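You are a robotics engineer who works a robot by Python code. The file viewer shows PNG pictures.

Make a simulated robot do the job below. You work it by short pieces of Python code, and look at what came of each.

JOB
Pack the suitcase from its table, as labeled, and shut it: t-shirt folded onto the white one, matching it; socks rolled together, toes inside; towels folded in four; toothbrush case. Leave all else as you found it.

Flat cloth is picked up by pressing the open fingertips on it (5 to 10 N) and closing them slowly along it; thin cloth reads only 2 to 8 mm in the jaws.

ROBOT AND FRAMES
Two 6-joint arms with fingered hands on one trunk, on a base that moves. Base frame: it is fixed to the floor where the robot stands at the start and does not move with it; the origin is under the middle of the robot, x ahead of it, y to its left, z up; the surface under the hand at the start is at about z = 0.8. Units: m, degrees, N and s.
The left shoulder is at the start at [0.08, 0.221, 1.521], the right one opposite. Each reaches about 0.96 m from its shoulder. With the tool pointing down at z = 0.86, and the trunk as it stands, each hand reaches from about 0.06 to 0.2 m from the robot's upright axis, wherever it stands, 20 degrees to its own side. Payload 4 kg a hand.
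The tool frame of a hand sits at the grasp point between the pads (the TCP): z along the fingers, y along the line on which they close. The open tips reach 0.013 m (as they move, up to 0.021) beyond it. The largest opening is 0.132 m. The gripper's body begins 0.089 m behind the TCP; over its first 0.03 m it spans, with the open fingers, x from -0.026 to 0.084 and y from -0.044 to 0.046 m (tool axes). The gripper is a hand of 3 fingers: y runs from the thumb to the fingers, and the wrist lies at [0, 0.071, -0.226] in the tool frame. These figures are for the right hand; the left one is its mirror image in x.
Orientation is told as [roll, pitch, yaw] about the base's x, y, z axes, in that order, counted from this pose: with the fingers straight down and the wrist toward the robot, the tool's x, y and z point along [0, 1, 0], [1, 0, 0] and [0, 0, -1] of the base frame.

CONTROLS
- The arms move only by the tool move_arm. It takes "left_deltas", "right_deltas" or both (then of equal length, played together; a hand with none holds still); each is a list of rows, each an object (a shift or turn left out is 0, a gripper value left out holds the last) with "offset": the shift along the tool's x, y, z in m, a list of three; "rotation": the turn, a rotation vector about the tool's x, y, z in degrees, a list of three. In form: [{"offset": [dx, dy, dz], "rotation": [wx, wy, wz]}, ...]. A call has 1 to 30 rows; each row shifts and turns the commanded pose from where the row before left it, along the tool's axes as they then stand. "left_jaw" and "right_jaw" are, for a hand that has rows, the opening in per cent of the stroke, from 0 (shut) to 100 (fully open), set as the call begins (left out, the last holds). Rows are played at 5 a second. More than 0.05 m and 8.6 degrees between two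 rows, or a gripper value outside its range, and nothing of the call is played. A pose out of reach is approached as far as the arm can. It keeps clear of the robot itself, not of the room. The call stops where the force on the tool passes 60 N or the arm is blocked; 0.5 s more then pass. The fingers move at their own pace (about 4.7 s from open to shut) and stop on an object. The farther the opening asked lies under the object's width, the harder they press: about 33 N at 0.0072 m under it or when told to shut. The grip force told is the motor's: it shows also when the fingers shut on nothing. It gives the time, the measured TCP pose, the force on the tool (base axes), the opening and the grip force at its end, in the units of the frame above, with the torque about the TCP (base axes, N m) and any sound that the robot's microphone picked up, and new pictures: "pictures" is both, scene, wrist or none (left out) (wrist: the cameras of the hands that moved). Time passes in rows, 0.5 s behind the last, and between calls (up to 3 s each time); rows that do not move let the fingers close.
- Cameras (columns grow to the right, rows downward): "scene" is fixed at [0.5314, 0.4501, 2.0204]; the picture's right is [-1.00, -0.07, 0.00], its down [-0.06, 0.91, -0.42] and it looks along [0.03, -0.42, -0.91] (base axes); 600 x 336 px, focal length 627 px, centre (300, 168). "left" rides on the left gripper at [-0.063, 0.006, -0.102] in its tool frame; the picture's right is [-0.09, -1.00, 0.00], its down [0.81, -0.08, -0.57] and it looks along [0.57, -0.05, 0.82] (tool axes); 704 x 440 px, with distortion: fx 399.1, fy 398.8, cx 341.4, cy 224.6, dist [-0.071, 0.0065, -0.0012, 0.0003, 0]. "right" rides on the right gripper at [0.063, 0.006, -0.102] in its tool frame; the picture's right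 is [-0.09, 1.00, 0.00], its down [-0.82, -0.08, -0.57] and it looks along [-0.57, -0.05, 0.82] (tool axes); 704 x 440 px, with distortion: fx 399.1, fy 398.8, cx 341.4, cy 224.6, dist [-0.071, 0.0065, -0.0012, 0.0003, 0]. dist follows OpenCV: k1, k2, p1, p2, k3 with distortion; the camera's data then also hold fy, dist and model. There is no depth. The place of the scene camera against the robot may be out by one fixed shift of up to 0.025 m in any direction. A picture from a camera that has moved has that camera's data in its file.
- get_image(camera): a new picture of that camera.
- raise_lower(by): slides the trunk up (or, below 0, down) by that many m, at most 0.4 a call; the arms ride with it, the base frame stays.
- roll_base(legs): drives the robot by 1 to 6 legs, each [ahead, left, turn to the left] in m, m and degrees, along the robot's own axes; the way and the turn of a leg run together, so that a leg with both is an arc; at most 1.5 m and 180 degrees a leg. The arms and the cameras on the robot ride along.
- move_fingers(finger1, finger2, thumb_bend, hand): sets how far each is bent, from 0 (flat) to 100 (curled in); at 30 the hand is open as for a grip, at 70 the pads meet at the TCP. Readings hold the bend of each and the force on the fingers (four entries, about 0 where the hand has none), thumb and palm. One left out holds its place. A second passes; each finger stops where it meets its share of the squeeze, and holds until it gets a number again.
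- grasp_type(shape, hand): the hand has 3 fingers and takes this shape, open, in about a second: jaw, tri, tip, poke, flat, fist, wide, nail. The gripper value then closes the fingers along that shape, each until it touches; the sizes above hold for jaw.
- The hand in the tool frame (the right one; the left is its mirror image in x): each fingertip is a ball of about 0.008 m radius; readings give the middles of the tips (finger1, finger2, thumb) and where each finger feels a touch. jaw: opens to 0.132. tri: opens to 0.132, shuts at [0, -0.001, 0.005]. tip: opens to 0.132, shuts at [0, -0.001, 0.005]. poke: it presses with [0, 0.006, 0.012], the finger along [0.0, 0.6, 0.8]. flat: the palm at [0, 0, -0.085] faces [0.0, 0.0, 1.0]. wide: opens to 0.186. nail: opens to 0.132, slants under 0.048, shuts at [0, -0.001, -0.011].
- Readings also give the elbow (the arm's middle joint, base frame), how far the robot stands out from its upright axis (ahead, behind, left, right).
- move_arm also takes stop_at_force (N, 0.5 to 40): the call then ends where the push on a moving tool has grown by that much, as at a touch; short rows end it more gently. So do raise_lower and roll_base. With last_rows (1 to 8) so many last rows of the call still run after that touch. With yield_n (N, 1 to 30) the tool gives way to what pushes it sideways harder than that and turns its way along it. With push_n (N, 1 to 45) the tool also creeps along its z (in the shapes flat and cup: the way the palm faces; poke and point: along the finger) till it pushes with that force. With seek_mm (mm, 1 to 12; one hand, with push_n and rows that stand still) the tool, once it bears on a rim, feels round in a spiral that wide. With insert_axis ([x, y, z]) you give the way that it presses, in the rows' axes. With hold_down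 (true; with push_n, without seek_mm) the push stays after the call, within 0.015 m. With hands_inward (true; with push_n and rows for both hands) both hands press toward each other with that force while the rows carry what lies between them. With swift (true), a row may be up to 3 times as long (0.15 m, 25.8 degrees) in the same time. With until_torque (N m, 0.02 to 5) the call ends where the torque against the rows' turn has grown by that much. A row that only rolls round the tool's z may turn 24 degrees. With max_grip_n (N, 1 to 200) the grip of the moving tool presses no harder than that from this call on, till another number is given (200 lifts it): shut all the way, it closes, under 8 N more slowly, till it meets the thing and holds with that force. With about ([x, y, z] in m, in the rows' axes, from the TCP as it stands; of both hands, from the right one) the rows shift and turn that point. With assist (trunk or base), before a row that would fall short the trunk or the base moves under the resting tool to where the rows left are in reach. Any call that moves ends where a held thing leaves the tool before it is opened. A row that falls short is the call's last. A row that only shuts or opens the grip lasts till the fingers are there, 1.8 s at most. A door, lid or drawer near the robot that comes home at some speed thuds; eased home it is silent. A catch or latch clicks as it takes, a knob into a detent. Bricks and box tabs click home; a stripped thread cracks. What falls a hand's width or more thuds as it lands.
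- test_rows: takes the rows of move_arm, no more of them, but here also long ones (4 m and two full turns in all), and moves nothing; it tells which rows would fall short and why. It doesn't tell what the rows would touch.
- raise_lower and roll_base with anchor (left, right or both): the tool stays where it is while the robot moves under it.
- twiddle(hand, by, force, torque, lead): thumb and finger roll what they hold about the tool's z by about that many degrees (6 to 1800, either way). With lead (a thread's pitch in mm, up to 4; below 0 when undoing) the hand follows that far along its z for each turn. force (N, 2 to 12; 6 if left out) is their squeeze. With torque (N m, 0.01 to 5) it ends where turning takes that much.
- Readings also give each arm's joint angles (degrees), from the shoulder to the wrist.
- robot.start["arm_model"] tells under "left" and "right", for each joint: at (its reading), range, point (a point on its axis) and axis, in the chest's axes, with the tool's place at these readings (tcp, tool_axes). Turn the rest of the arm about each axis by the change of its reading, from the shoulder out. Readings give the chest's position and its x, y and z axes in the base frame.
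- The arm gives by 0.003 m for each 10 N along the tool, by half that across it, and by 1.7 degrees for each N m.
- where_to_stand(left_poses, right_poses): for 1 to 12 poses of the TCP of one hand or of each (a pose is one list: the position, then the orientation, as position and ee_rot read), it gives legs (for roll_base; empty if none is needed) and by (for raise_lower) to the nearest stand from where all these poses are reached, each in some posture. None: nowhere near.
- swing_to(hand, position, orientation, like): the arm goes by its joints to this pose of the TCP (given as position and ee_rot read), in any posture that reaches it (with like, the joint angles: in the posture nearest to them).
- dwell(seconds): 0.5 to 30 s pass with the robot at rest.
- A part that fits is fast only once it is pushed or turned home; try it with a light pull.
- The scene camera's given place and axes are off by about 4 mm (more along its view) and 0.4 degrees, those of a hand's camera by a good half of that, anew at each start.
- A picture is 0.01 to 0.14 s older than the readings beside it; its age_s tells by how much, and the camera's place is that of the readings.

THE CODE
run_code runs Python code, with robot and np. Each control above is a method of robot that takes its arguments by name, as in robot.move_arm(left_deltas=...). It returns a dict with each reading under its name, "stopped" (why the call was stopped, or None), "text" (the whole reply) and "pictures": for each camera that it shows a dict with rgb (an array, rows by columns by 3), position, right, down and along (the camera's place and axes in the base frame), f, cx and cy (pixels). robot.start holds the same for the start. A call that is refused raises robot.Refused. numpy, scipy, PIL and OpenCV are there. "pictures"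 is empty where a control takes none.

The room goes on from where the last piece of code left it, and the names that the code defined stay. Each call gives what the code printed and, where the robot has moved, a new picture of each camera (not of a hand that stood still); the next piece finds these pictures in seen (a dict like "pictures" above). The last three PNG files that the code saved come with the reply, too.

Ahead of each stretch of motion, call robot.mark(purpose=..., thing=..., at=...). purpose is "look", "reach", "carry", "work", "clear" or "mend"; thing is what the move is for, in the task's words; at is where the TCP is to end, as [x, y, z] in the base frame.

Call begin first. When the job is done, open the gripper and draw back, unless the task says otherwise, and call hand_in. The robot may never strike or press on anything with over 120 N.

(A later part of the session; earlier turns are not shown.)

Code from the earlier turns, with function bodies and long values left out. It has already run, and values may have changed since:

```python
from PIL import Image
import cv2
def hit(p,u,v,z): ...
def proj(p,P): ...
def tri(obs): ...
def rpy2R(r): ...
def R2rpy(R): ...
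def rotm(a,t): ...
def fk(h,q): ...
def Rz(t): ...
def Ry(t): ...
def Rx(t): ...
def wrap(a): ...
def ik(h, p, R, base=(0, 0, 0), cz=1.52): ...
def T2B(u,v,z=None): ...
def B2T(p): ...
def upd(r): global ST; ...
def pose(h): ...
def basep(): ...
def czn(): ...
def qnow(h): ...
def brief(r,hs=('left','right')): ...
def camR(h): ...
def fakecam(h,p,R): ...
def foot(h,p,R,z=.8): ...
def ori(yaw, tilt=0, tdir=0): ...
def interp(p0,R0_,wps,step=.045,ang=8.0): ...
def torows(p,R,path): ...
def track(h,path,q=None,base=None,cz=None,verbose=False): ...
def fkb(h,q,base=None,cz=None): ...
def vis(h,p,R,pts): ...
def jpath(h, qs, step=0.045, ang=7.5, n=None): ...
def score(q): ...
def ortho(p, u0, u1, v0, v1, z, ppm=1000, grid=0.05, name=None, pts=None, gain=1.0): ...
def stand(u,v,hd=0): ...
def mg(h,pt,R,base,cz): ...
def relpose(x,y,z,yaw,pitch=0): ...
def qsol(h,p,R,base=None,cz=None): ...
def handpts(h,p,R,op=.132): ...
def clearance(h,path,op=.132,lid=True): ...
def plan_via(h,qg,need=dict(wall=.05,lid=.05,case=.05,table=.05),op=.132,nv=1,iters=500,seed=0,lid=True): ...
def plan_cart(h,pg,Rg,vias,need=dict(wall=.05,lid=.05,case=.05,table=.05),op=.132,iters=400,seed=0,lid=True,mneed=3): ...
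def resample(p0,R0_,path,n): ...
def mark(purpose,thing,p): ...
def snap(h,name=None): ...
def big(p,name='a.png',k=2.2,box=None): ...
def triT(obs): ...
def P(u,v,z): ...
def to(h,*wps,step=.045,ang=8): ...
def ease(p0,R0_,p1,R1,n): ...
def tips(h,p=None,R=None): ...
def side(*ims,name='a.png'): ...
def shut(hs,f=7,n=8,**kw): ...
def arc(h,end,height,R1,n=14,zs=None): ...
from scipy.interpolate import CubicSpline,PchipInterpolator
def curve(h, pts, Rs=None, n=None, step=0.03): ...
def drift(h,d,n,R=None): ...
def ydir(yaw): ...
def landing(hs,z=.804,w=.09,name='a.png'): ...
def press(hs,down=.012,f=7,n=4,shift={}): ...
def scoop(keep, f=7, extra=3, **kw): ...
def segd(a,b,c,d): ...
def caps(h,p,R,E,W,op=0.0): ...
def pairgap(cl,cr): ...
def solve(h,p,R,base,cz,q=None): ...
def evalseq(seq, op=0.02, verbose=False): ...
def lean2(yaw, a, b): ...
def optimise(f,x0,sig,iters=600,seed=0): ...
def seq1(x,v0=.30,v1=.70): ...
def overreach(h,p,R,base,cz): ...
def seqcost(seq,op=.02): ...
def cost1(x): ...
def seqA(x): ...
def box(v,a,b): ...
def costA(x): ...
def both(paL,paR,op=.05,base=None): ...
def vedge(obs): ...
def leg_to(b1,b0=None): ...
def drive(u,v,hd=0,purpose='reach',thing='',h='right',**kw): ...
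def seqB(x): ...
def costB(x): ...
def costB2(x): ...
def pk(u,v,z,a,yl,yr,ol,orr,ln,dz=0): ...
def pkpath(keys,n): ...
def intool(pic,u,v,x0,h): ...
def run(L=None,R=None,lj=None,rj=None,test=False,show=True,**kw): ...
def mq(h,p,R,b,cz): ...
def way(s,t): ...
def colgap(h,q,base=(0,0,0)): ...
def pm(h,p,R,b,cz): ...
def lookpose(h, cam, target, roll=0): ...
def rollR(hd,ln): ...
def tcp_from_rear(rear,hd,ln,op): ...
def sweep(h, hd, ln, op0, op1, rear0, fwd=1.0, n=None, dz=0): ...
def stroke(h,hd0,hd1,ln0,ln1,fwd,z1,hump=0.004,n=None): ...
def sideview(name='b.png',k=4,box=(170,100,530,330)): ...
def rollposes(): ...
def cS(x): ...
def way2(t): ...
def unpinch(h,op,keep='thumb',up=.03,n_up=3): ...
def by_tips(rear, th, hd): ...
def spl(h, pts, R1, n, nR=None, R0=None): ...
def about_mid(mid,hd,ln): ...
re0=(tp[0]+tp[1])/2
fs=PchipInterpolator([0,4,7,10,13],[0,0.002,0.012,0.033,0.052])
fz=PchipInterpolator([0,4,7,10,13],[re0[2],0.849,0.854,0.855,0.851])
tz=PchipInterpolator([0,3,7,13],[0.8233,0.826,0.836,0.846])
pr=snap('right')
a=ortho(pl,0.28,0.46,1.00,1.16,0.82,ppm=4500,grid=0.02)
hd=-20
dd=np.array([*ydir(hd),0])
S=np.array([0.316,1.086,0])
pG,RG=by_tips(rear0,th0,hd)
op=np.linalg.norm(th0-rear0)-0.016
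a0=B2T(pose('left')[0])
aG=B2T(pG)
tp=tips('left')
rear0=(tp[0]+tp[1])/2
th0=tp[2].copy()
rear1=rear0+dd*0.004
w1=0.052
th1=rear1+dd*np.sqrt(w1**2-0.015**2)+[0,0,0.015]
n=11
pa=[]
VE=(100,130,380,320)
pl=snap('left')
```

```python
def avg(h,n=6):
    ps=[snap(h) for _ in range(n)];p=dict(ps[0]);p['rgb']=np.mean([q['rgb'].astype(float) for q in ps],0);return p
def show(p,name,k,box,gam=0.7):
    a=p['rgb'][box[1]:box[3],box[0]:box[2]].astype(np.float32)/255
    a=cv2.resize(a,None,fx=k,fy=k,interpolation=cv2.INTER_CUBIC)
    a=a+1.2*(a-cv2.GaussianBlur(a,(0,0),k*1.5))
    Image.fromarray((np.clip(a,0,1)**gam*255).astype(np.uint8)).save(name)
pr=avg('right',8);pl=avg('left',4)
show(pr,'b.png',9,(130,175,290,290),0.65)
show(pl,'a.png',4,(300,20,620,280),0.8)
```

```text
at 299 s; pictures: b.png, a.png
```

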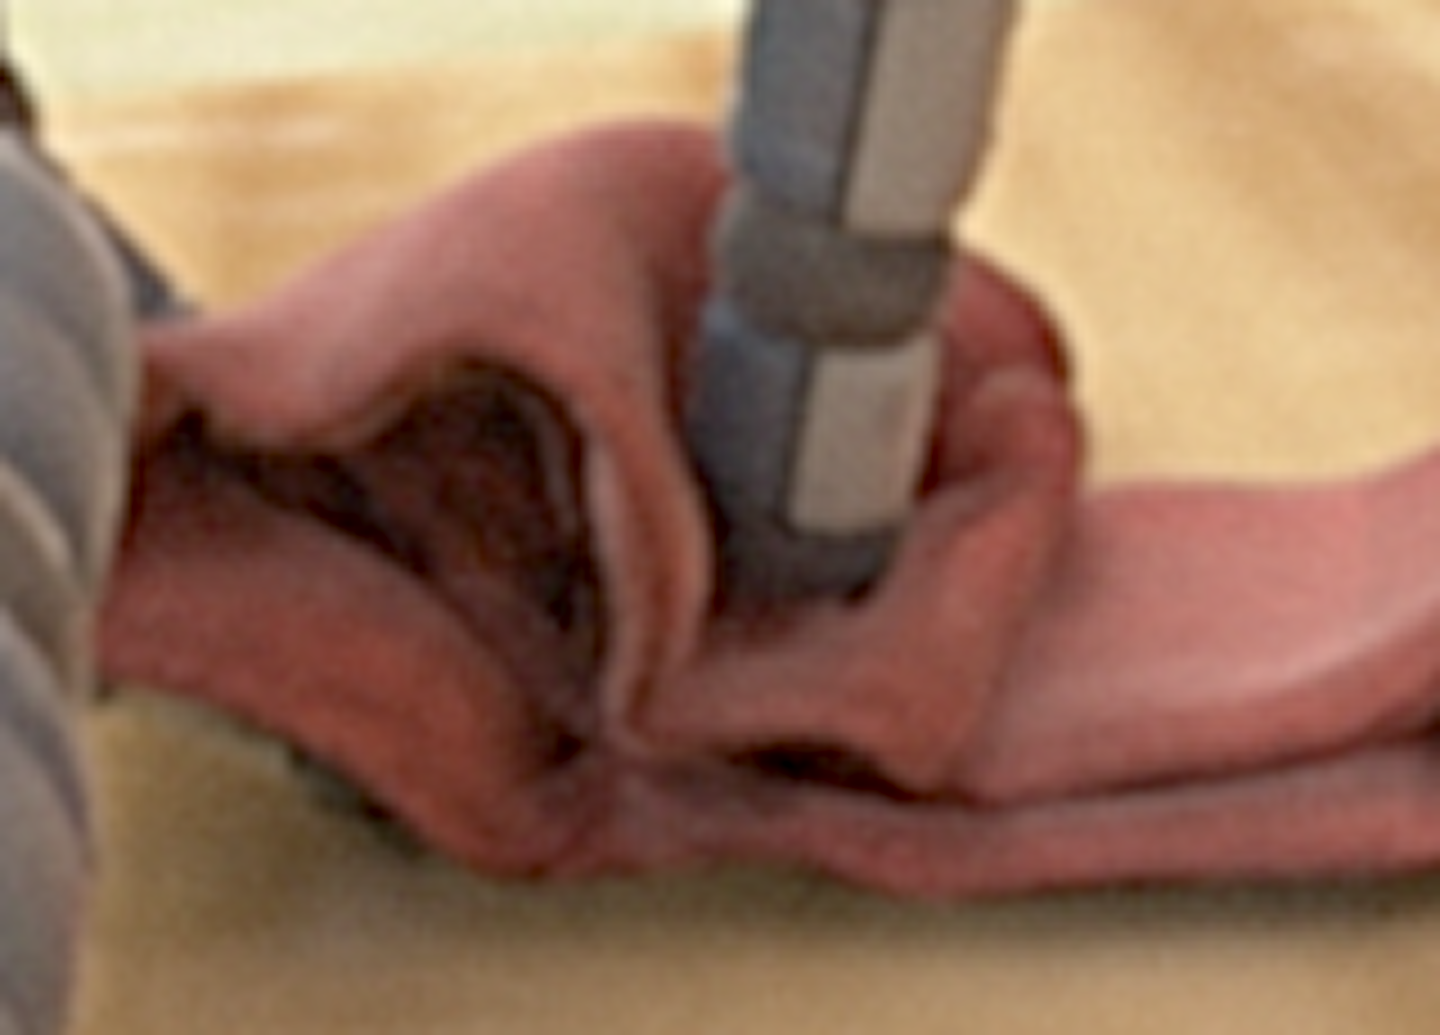

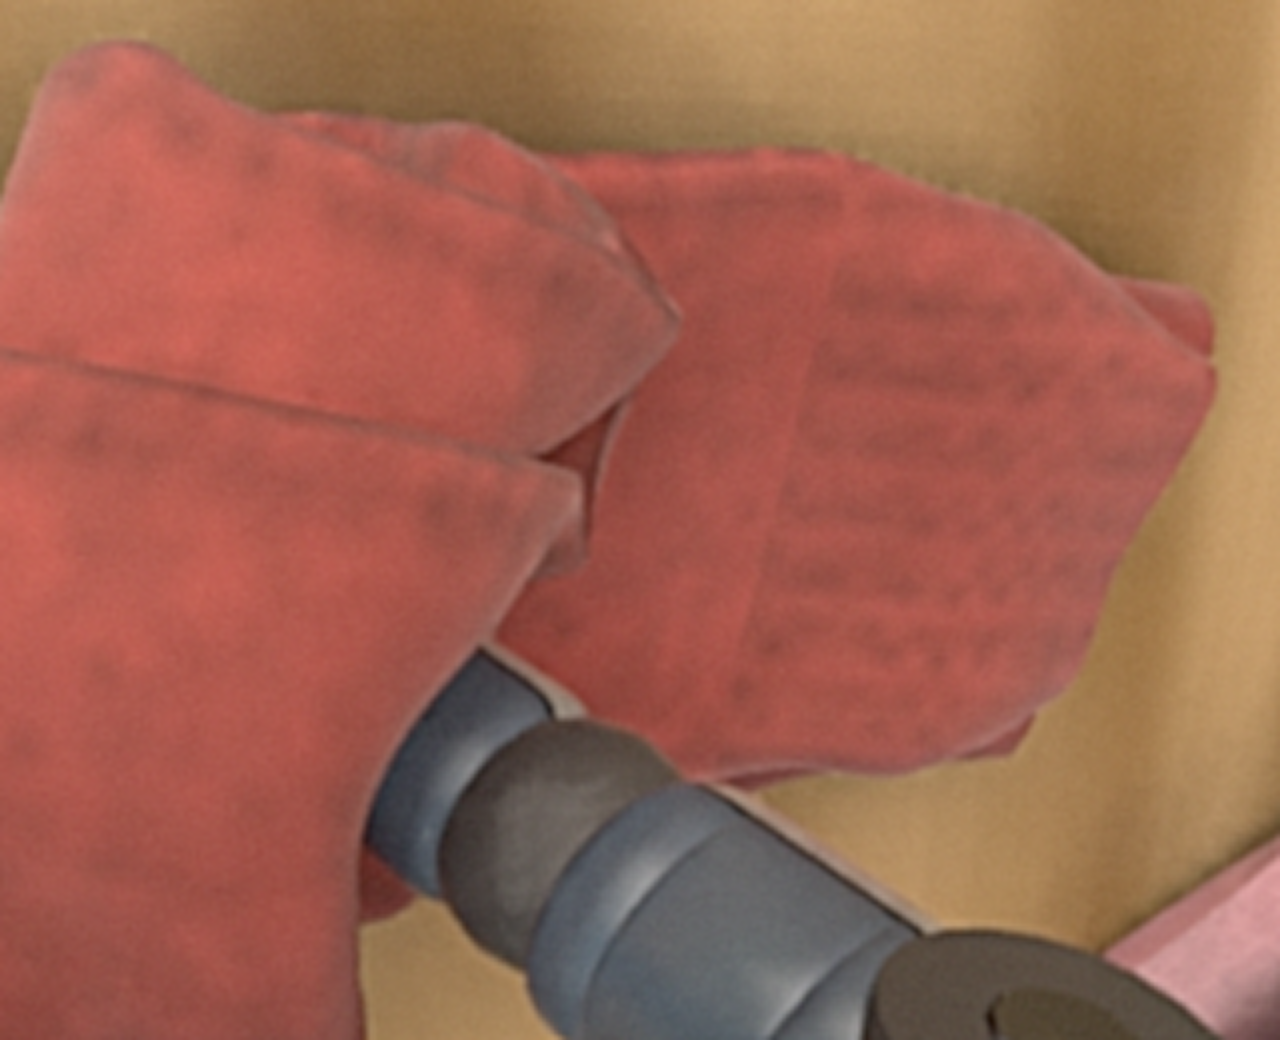

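```python
tp=tips('left');re0=(tp[0]+tp[1])/2;th0=tp[2].copy()
n=7;pa=[]
for i in range(1,n+1):
    t=i/n;w=0.034+0.036*t;ln=18+15*min(1,1.6*t)
    re=re0+[0,0,0.001*t];th=re+(dd*np.cos(np.radians(ln))+[0,0,np.sin(np.radians(ln))])*w
    pa.append(by_tips(re,th,hd))
print(th,track('left',pa))
mark('mend','socks',pa[-1][0])
r=run(L=pa,lj=0.056/0.132*100)
pr=avg('right',8);pl=snap('left')
show(pr,'b.png',6,(130,150,360,300),0.65);big(pl,'a.png',1.6)
print(tips('left'))
```

```text
[0.3696 1.067  0.8502] {'margin': np.float64(56.1), 'jump': np.float64(9.2), 'umax': np.float64(0.419), 'q': array([ -4., -10.,  86.,  80., -39.,  89.])}
t 301.0 stopped None base [-0.3358, 0.7335, 43.0] cz 1.4801
  left T [0.3392 1.0777 0.8349] rpy [0.4, 33.2, 178.3] F [-2.4, 0.6, 0.1] open 0.0573 grip 0.1 q [-4.4, -9.6, 0.0, 85.8, 80.4, -39.3, 88.7]
[[0.3152 1.0989 0.8098]
 [0.3086 1.0756 0.8101]
 [0.37   1.0665 0.8518]]
at 301 s; pictures: scene, left, b.png, a.png
```

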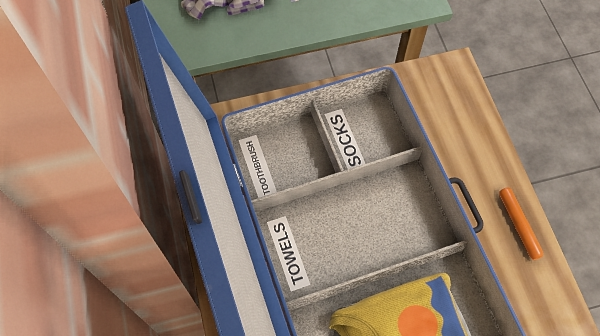

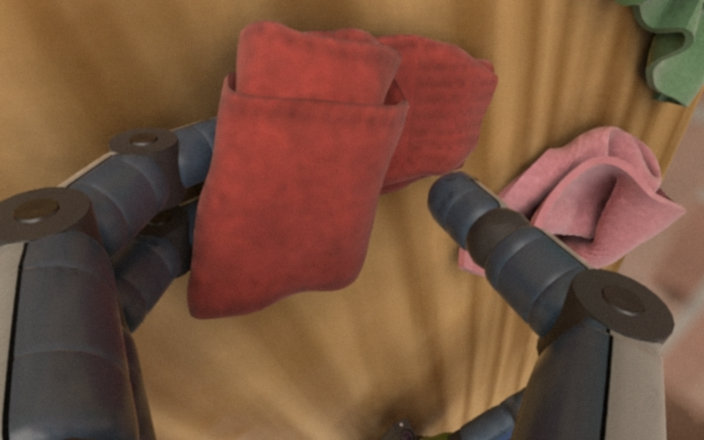

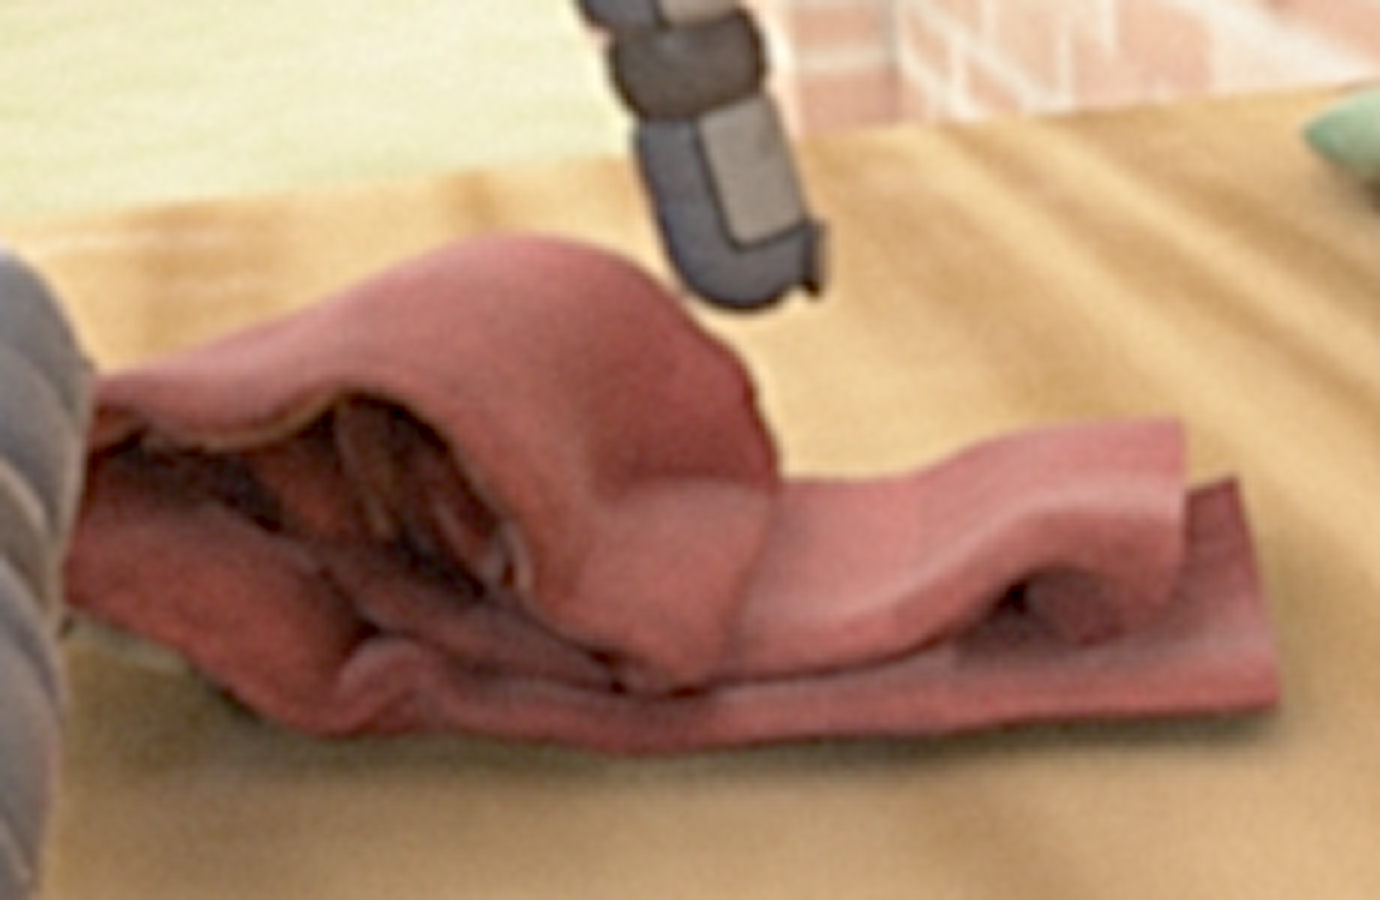

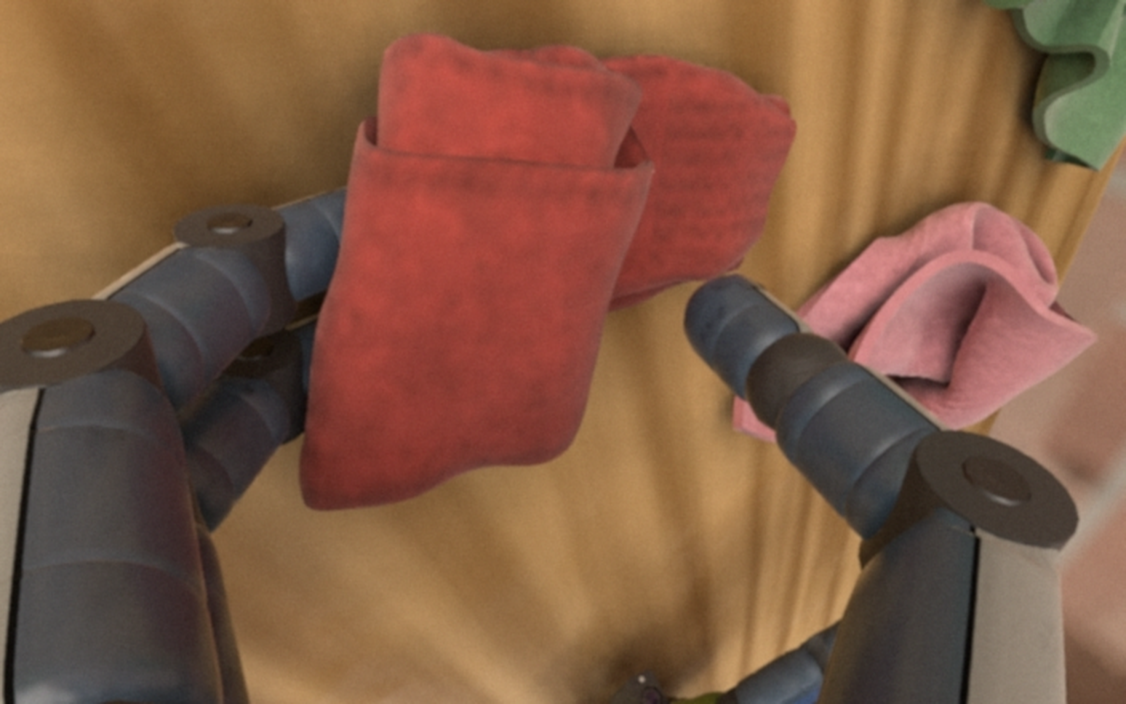

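```python
a0=B2T(pose('left')[0])
aG=np.array([0.352,1.073,0.872]);RG=rollR(hd,5)
pa=spl('left',[a0-dd*0.014+[0,0,0.002],a0-dd*0.024+[0,0,0.022],a0-dd*0.010+[0,0,0.042],aG],RG,10,9)
for p,R in pa: print(B2T(p),tips('left',p,R)[1:].round(3).tolist())
print(track('left',pa))
mark('mend','socks',pa[-1][0])
r=run(L=pa,lj=0.045/0.132*100)
pr=avg('right',8);pl=snap('left')
show(pr,'b.png',6,(130,150,360,300),0.65);big(pl,'a.png',1.6)
print(tips('left'))
```

```text
[0.3326 1.0801 0.8347] [[0.301, 1.078, 0.811], [0.364, 1.069, 0.85]]
[0.3263 1.0824 0.8367] [[0.293, 1.081, 0.815], [0.359, 1.071, 0.85]]
[0.3207 1.0844 0.8424] [[0.287, 1.084, 0.822], [0.354, 1.072, 0.854]]
[0.3171 1.0857 0.8509] [[0.282, 1.085, 0.833], [0.351, 1.073, 0.86]]
[0.3171 1.0857 0.8605] [[0.281, 1.086, 0.844], [0.351, 1.073, 0.868]]
[0.3209 1.0843 0.8694] [[0.284, 1.085, 0.855], [0.355, 1.072, 0.875]]
[0.3274 1.082  0.8757] [[0.29, 1.082, 0.863], [0.362, 1.069, 0.879]]
[0.3351 1.0792 0.8777] [[0.297, 1.08, 0.867], [0.37, 1.067, 0.879]]
[0.3434 1.0761 0.8758] [[0.305, 1.077, 0.867], [0.378, 1.064, 0.875]]
[0.352 1.073 0.872] [[0.314, 1.074, 0.863], [0.387, 1.06, 0.871]]
{'margin': np.float64(29.5), 'jump': np.float64(7.2), 'umax': np.float64(0.432), 'q': array([-15.,   0.,  93.,  26., -56., 143.])}
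t 303.8 stopped None base [-0.3358, 0.7335, 43.0] cz 1.4801
  left T [0.3517 1.0729 0.8719] rpy [-0.1, 5.1, 178.3] F [-0.7, 1.2, 0.0] open 0.0443 grip 0.1 q [-15.0, 0.2, 0.0, 93.8, 25.2, -55.6, 142.9]
[[0.328  1.094  0.8633]
 [0.3203 1.0711 0.8639]
 [0.381  1.0623 0.8702]]
at 304 s; pictures: scene, left, b.png, a.png
```

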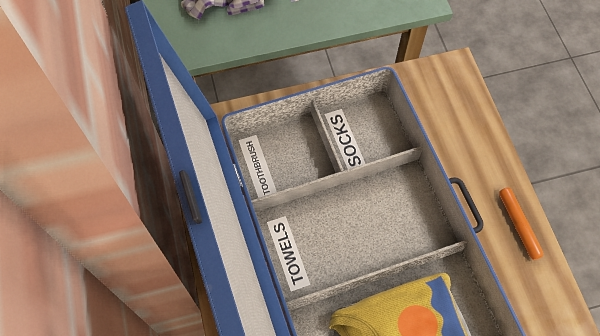

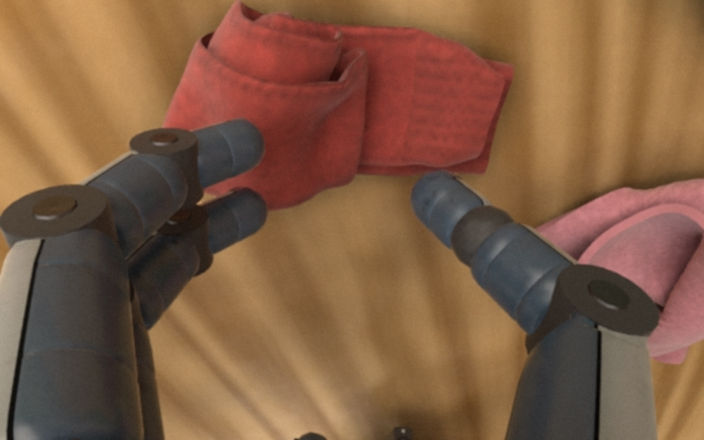

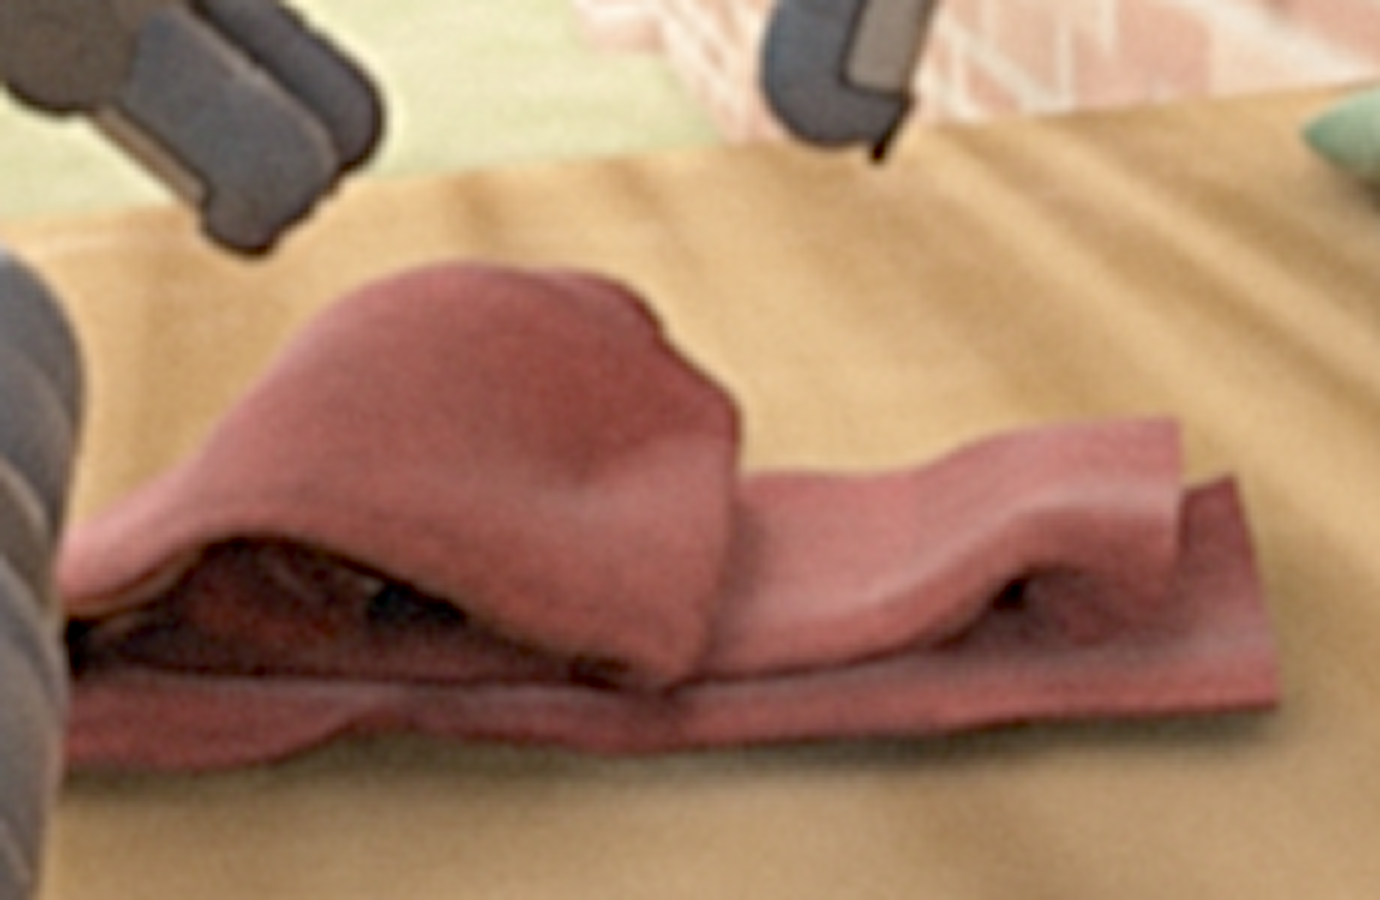

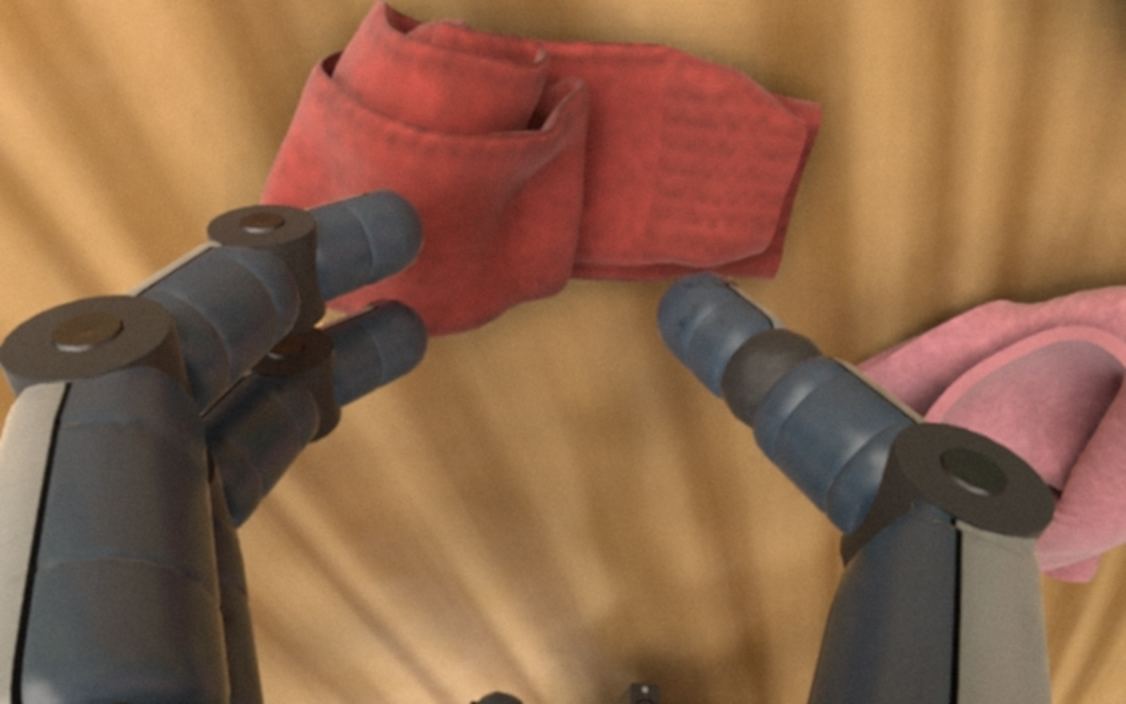

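```python
a=ortho(pl,0.26,0.45,1.00,1.16,0.815,ppm=4500,grid=0.02);a.save('a.png')
print('B far crease',B2T(hit(pl,203,36,0.818)),'crease mid',B2T(hit(pl,165,122,0.81)))
print('fold near',triT([(pl,356,178),(pr,130+690/6,150+680/6)]),'fold far',triT([(pl,365,54),(pr,130+735/6,150+410/6)]))
print('arch far',triT([(pl,270,86),(pr,130+460/6,150+262/6)]))
```

```text
B far crease [0.3182 1.1207 0.818 ] crease mid [0.2868 1.0937 0.81  ]
fold near (array([0.357 , 1.0441, 0.8106]), [0.0001, 0.0001]) fold far (array([0.3725, 1.0989, 0.8195]), [0.0002, 0.0002])
arch far (array([0.3402, 1.1032, 0.8422]), [0.0016, 0.0016])
at 304 s; pictures: a.png
```

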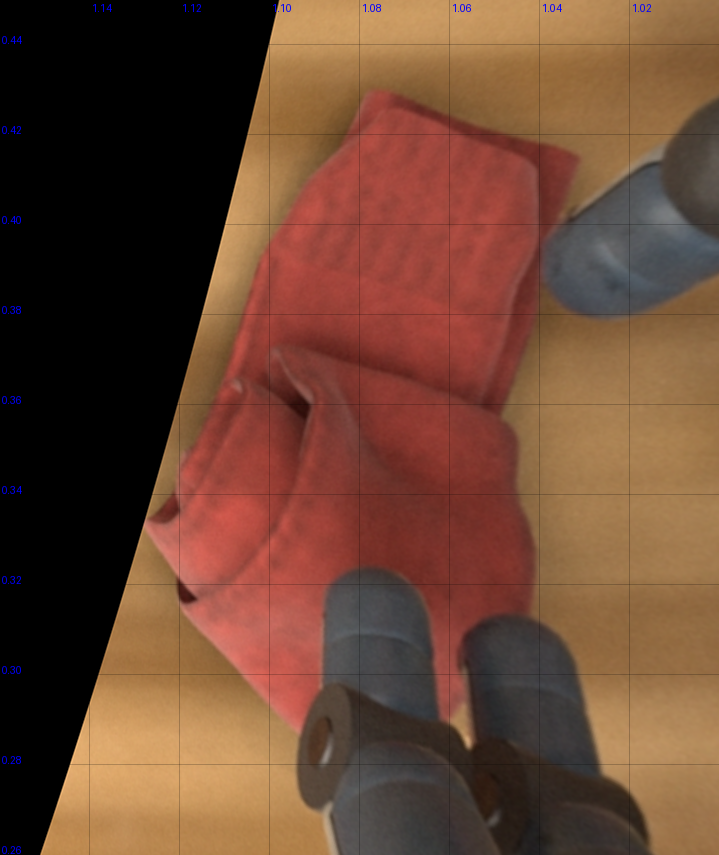

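```python
hd=-22;dd=np.array([*ydir(hd),0])
th0=np.array([0.3775,1.070,0.8185]);rear0=th0-dd*0.078;rear0[2]=0.827
pG,RG=by_tips(rear0,th0,hd);op=np.linalg.norm(th0-rear0)-0.016
a0=B2T(pose('left')[0]);aG=B2T(pG)
pa=spl('left',[aG+[0.002,0,0.028],aG],RG,6,4)
print(op,rear0,track('left',pa))
mark('mend','socks',pG)
r=run(L=pa,lj=op/0.132*100)
rear1=th0-dd*0.031;rear1[2]=0.827
n=9;pa=[by_tips(rear0+(rear1-rear0)*i/n,th0,hd) for i in range(1,n+1)]
mark('work','socks',pa[-1][0])
r=run(L=pa,lj=0.016/0.132*100)
pr=avg('right',8);pl=snap('left')
show(pr,'b.png',6,(130,150,360,300),0.65);big(pl,'a.png',1.6)
print(tips('left'))
```

```text
0.06246177413237608 [0.3052 1.0992 0.827 ] {'margin': np.float64(27.9), 'jump': np.float64(2.7), 'umax': np.float64(0.428), 'q': array([-16.,   6.,  82.,  20., -60., 143.])}
t 305.5 stopped None base [-0.3358, 0.7335, 43.0] cz 1.4801
  left T [0.3421 1.085  0.828 ] rpy [-0.1, -6.2, 176.2] F [0.3, 0.8, 0.9] open 0.0617 grip 0.0 q [-16.0, 5.7, 0.0, 82.3, 19.4, -59.5, 143.3]
t 308.0 stopped None base [-0.3358, 0.7335, 43.0] cz 1.4801
  left T [0.3645 1.0745 0.8278] rpy [-0.1, -15.4, 176.3] F [-0.8, 0.1, 0.0] open 0.0109 grip 1.0 q [-20.0, 14.4, 0.0, 71.6, 12.0, -64.2, 149.9]
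[[0.3561 1.0904 0.8266]
 [0.3478 1.0685 0.8259]
 [0.376  1.0693 0.8197]]
at 310 s; pictures: scene, left, b.png, a.png
```

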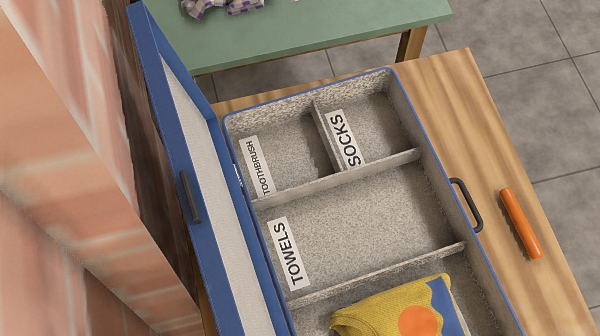

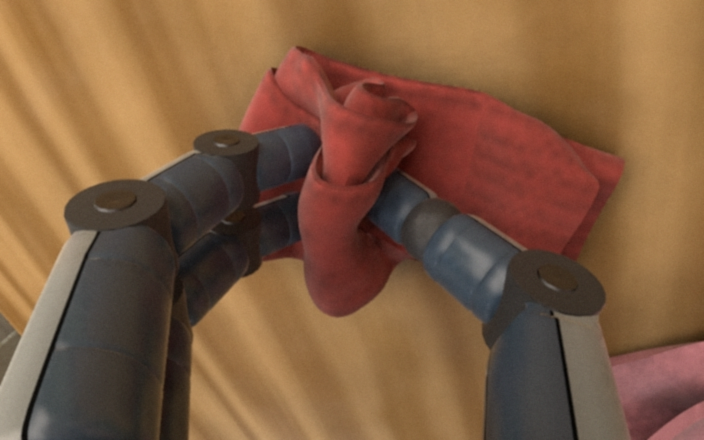

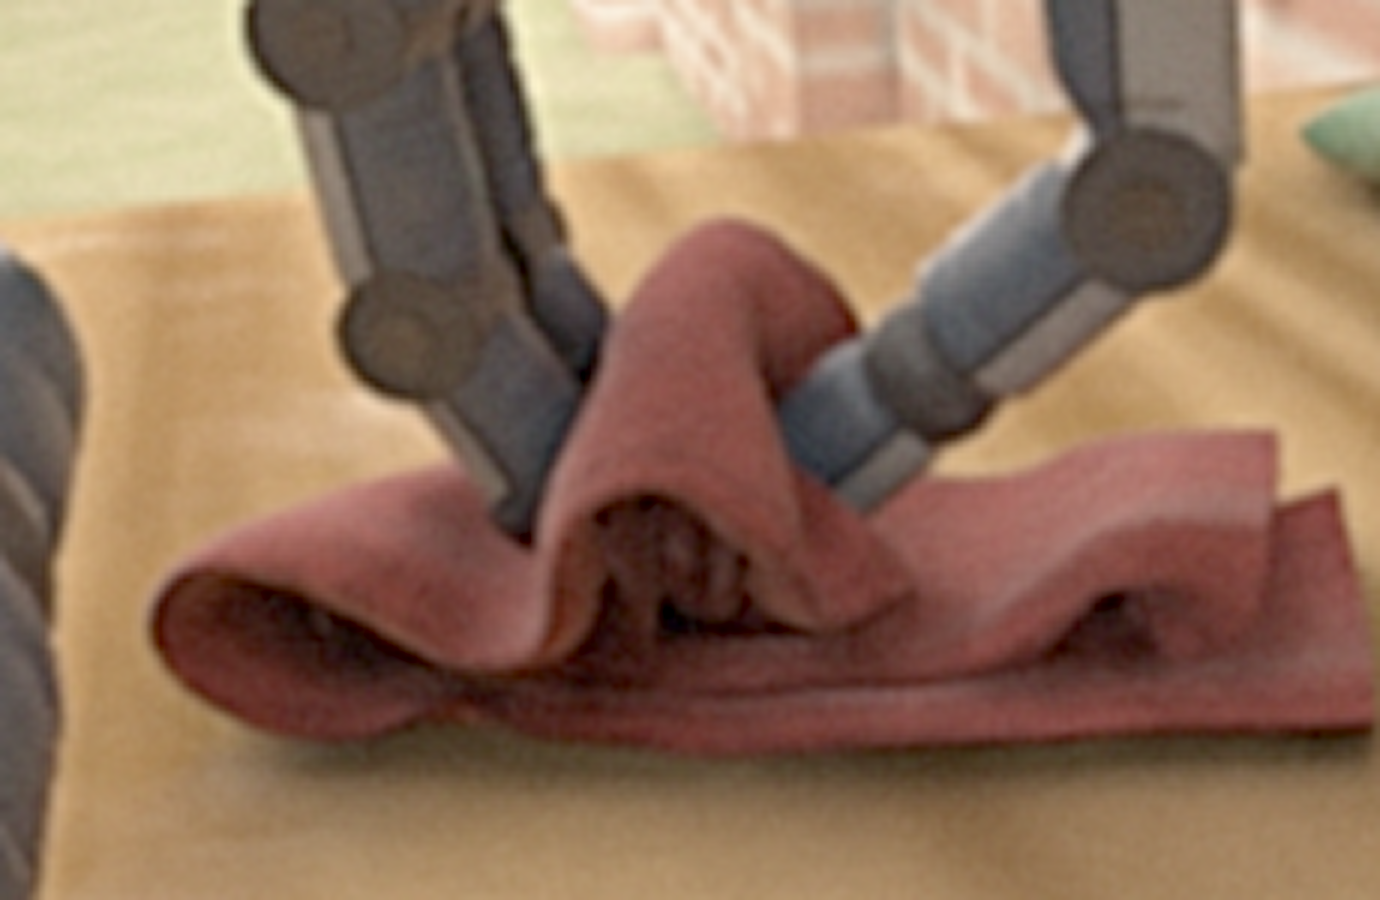

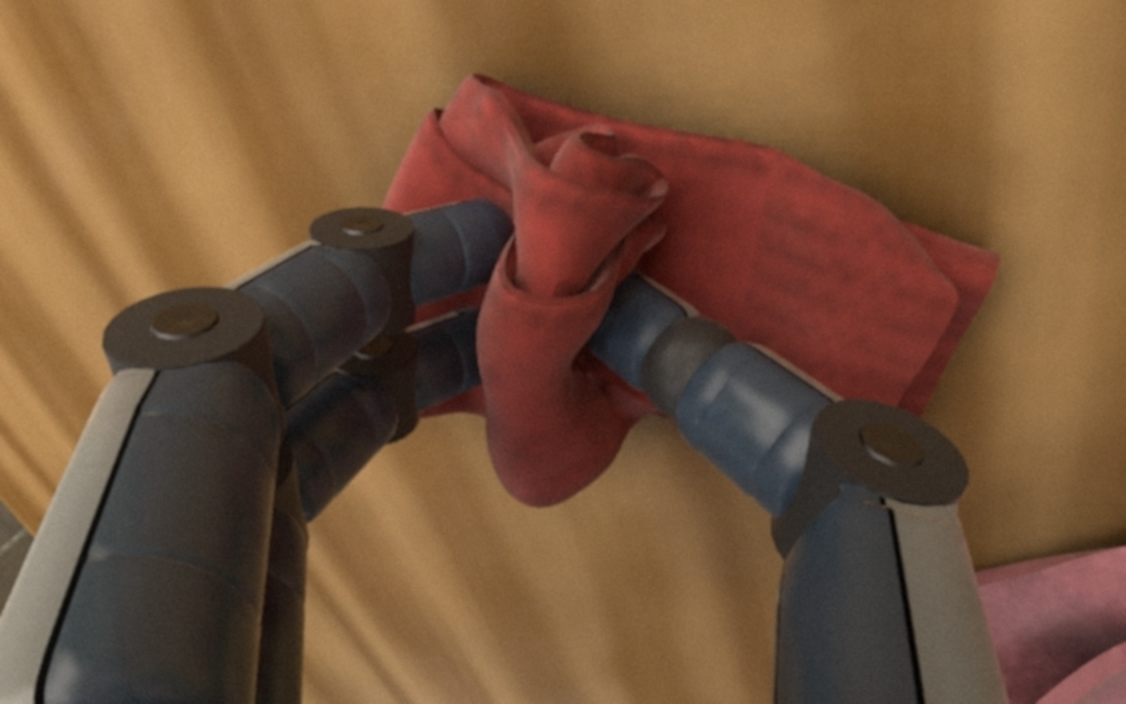

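```python
tp=tips('left');mid0=((tp[0]+tp[1])/2+tp[2])/2;print(mid0)
hd=-25;dd=np.array([*ydir(hd),0])
ks=[0,3,7,10,12];S_=PchipInterpolator(ks,[0,-0.010,-0.046,-0.044,-0.034]);Z_=PchipInterpolator(ks,[mid0[2],0.843,0.852,0.840,0.829]);L_=PchipInterpolator(ks,[-15,-28,-42,-42,-42])
pa=[]
for i in range(1,13):
    m=mid0+dd*float(S_(i));m[2]=float(Z_(i));pa.append(about_mid(m,-22-3*i/12,float(L_(i))))
print(track('left',pa))
mark('work','socks',pa[-1][0])
r=run(L=pa)
pr=avg('right',8);pl=snap('left')
show(pr,'b.png',6,(110,150,340,300),0.65);big(pl,'a.png',1.6)
print(tips('left'))
```

```text
[0.364  1.0744 0.823 ]
{'margin': np.float64(17.5), 'jump': np.float64(4.1), 'umax': np.float64(0.485), 'q': array([-24.,  29.,  46.,  -1., -77., 154.])}
t 313.6 stopped None base [-0.3358, 0.7335, 43.0] cz 1.4801
  left T [0.3364 1.0872 0.832 ] rpy [0.5, -42.2, 172.9] F [0.2, 0.6, -0.9] open 0.0112 grip 0.4 q [-23.9, 29.1, 0.0, 46.3, -0.6, -77.4, 154.1]
[[0.3297 1.1032 0.8371]
 [0.32   1.0819 0.8364]
 [0.343  1.0835 0.8191]]
at 316 s; pictures: scene, left, b.png, a.png
```

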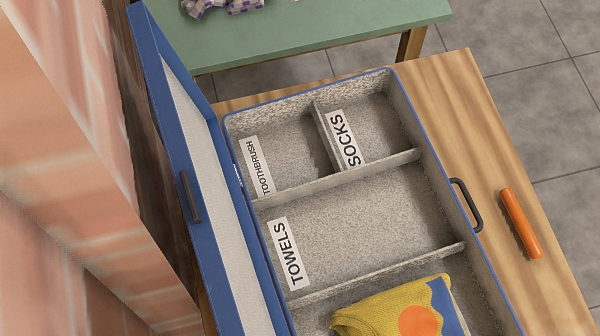

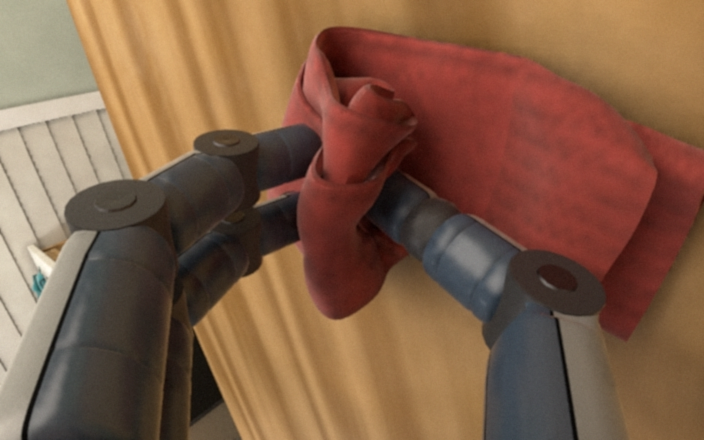

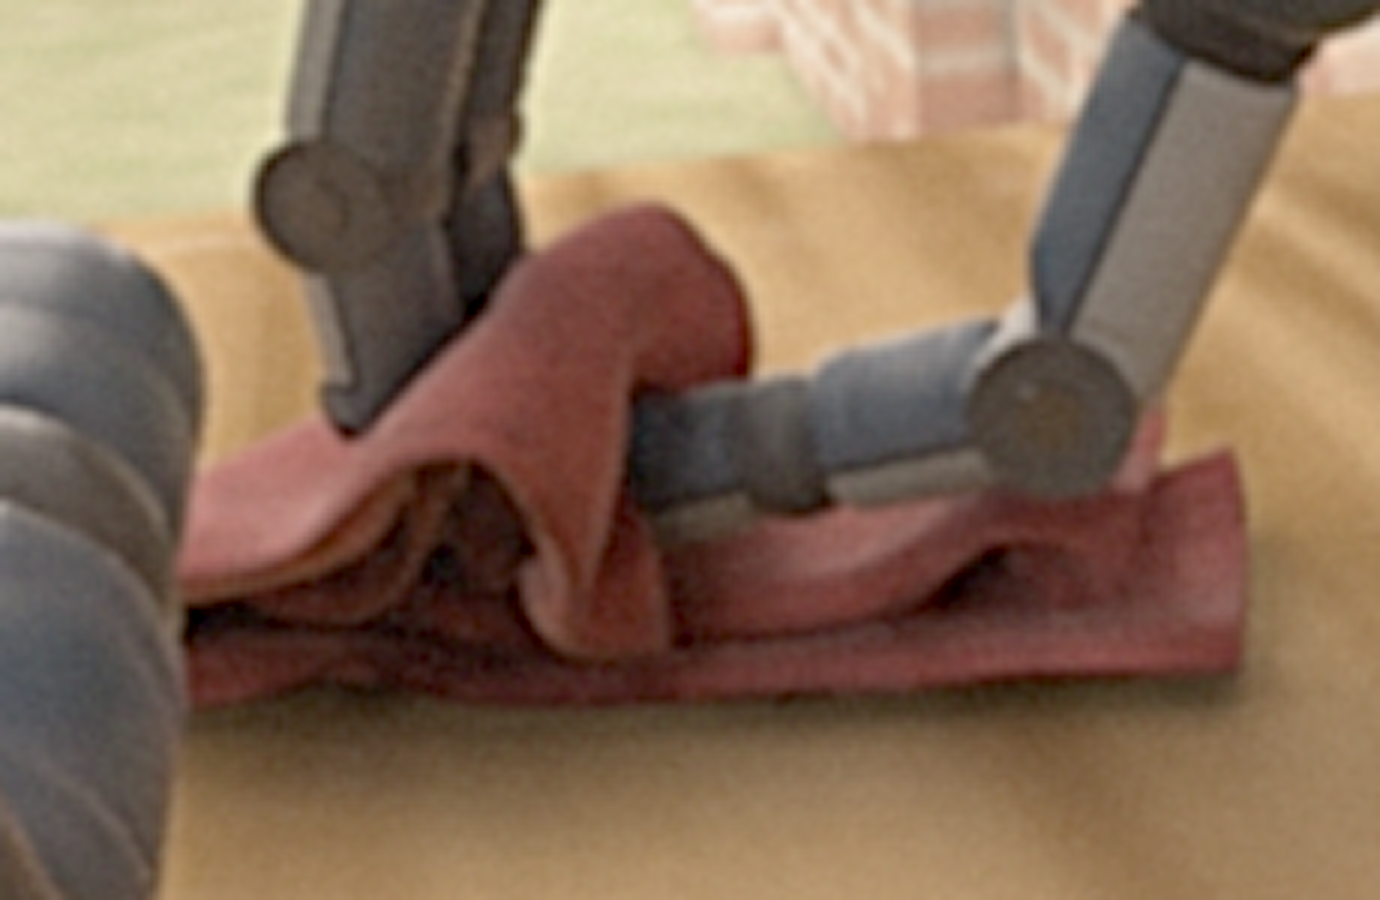

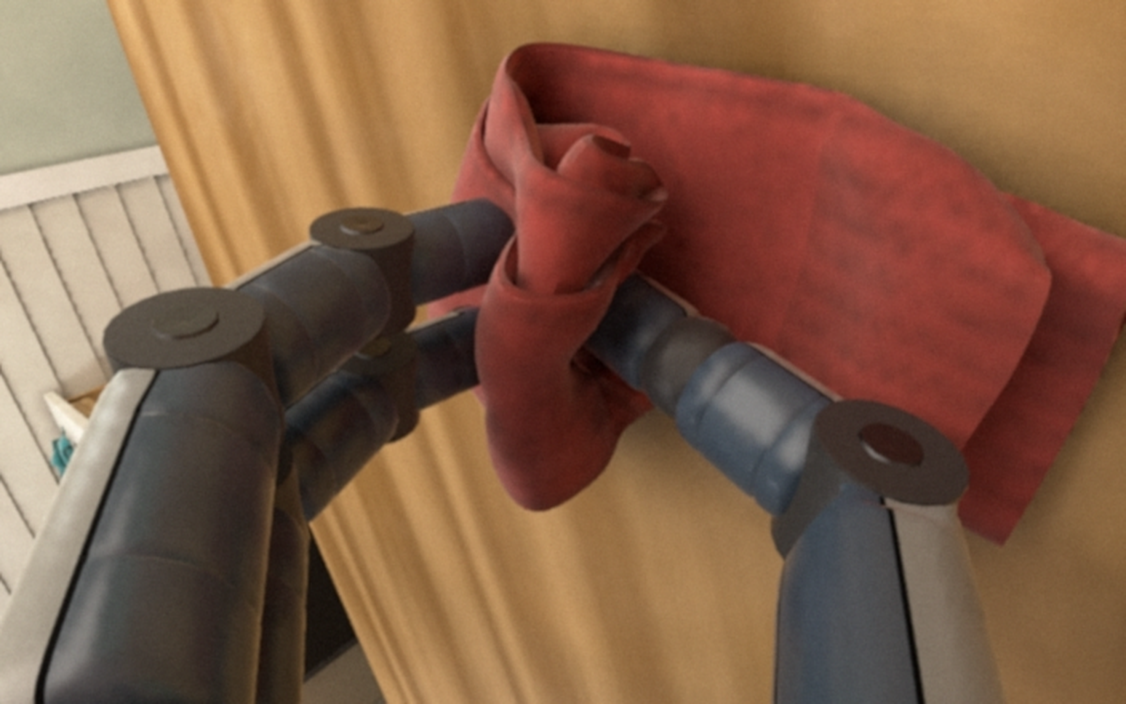

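```python
tp=tips('left');re0=(tp[0]+tp[1])/2;th0=tp[2].copy()
n=10;pa=[]
fs=PchipInterpolator([0,3,6,10],[0,0.006,0.018,0.034]);fz=PchipInterpolator([0,3,6,10],[re0[2],0.841,0.840,0.836])
tz=PchipInterpolator([0,3,6,10],[th0[2],0.823,0.826,0.832])
for i in range(1,n+1):
    w=min(0.027+0.0050*i,0.066);re=re0+dd*float(fs(i));re[2]=float(fz(i));dz=float(tz(i))-re[2]
    th=re+dd*np.sqrt(w*w-dz*dz)+[0,0,dz];pa.append(by_tips(re,th,hd))
    if i%2==0: print(re.round(3),th.round(3),np.degrees(np.arcsin(dz/w)).round())
print(track('left',pa))
mark('work','socks',pa[-1][0])
r=run(L=pa,lj=0.052/0.132*100)
pr=avg('right',8);pl=snap('left')
show(pr,'b.png',6,(130,150,360,300),0.65);big(pl,'a.png',1.6)
print(tips('left'))
```

```text
[0.328 1.091 0.84 ] [0.357 1.078 0.822] -30.0
[0.333 1.089 0.841] [0.373 1.07  0.824] -21.0
[0.341 1.085 0.84 ] [0.391 1.062 0.826] -14.0
[0.348 1.082 0.838] [0.408 1.054 0.829] -8.0
[0.356 1.078 0.836] [0.415 1.05  0.832] -3.0
{'margin': np.float64(19.7), 'jump': np.float64(10.6), 'umax': np.float64(0.466), 'q': array([-18.,  11.,  77.,  22., -58., 141.])}
t 318.6 stopped None base [-0.3358, 0.7335, 43.0] cz 1.4801
  left T [0.3853 1.0647 0.8396] rpy [-0.3, -3.6, 173.0] F [-1.0, 0.5, -1.2] open 0.0512 grip 0.0 q [-18.5, 10.7, 0.0, 77.6, 21.4, -57.8, 141.5]
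[[0.3587 1.0901 0.8369]
 [0.35   1.0683 0.8363]
 [0.4164 1.0502 0.8327]]
at 319 s; pictures: scene, left, b.png, a.png
```

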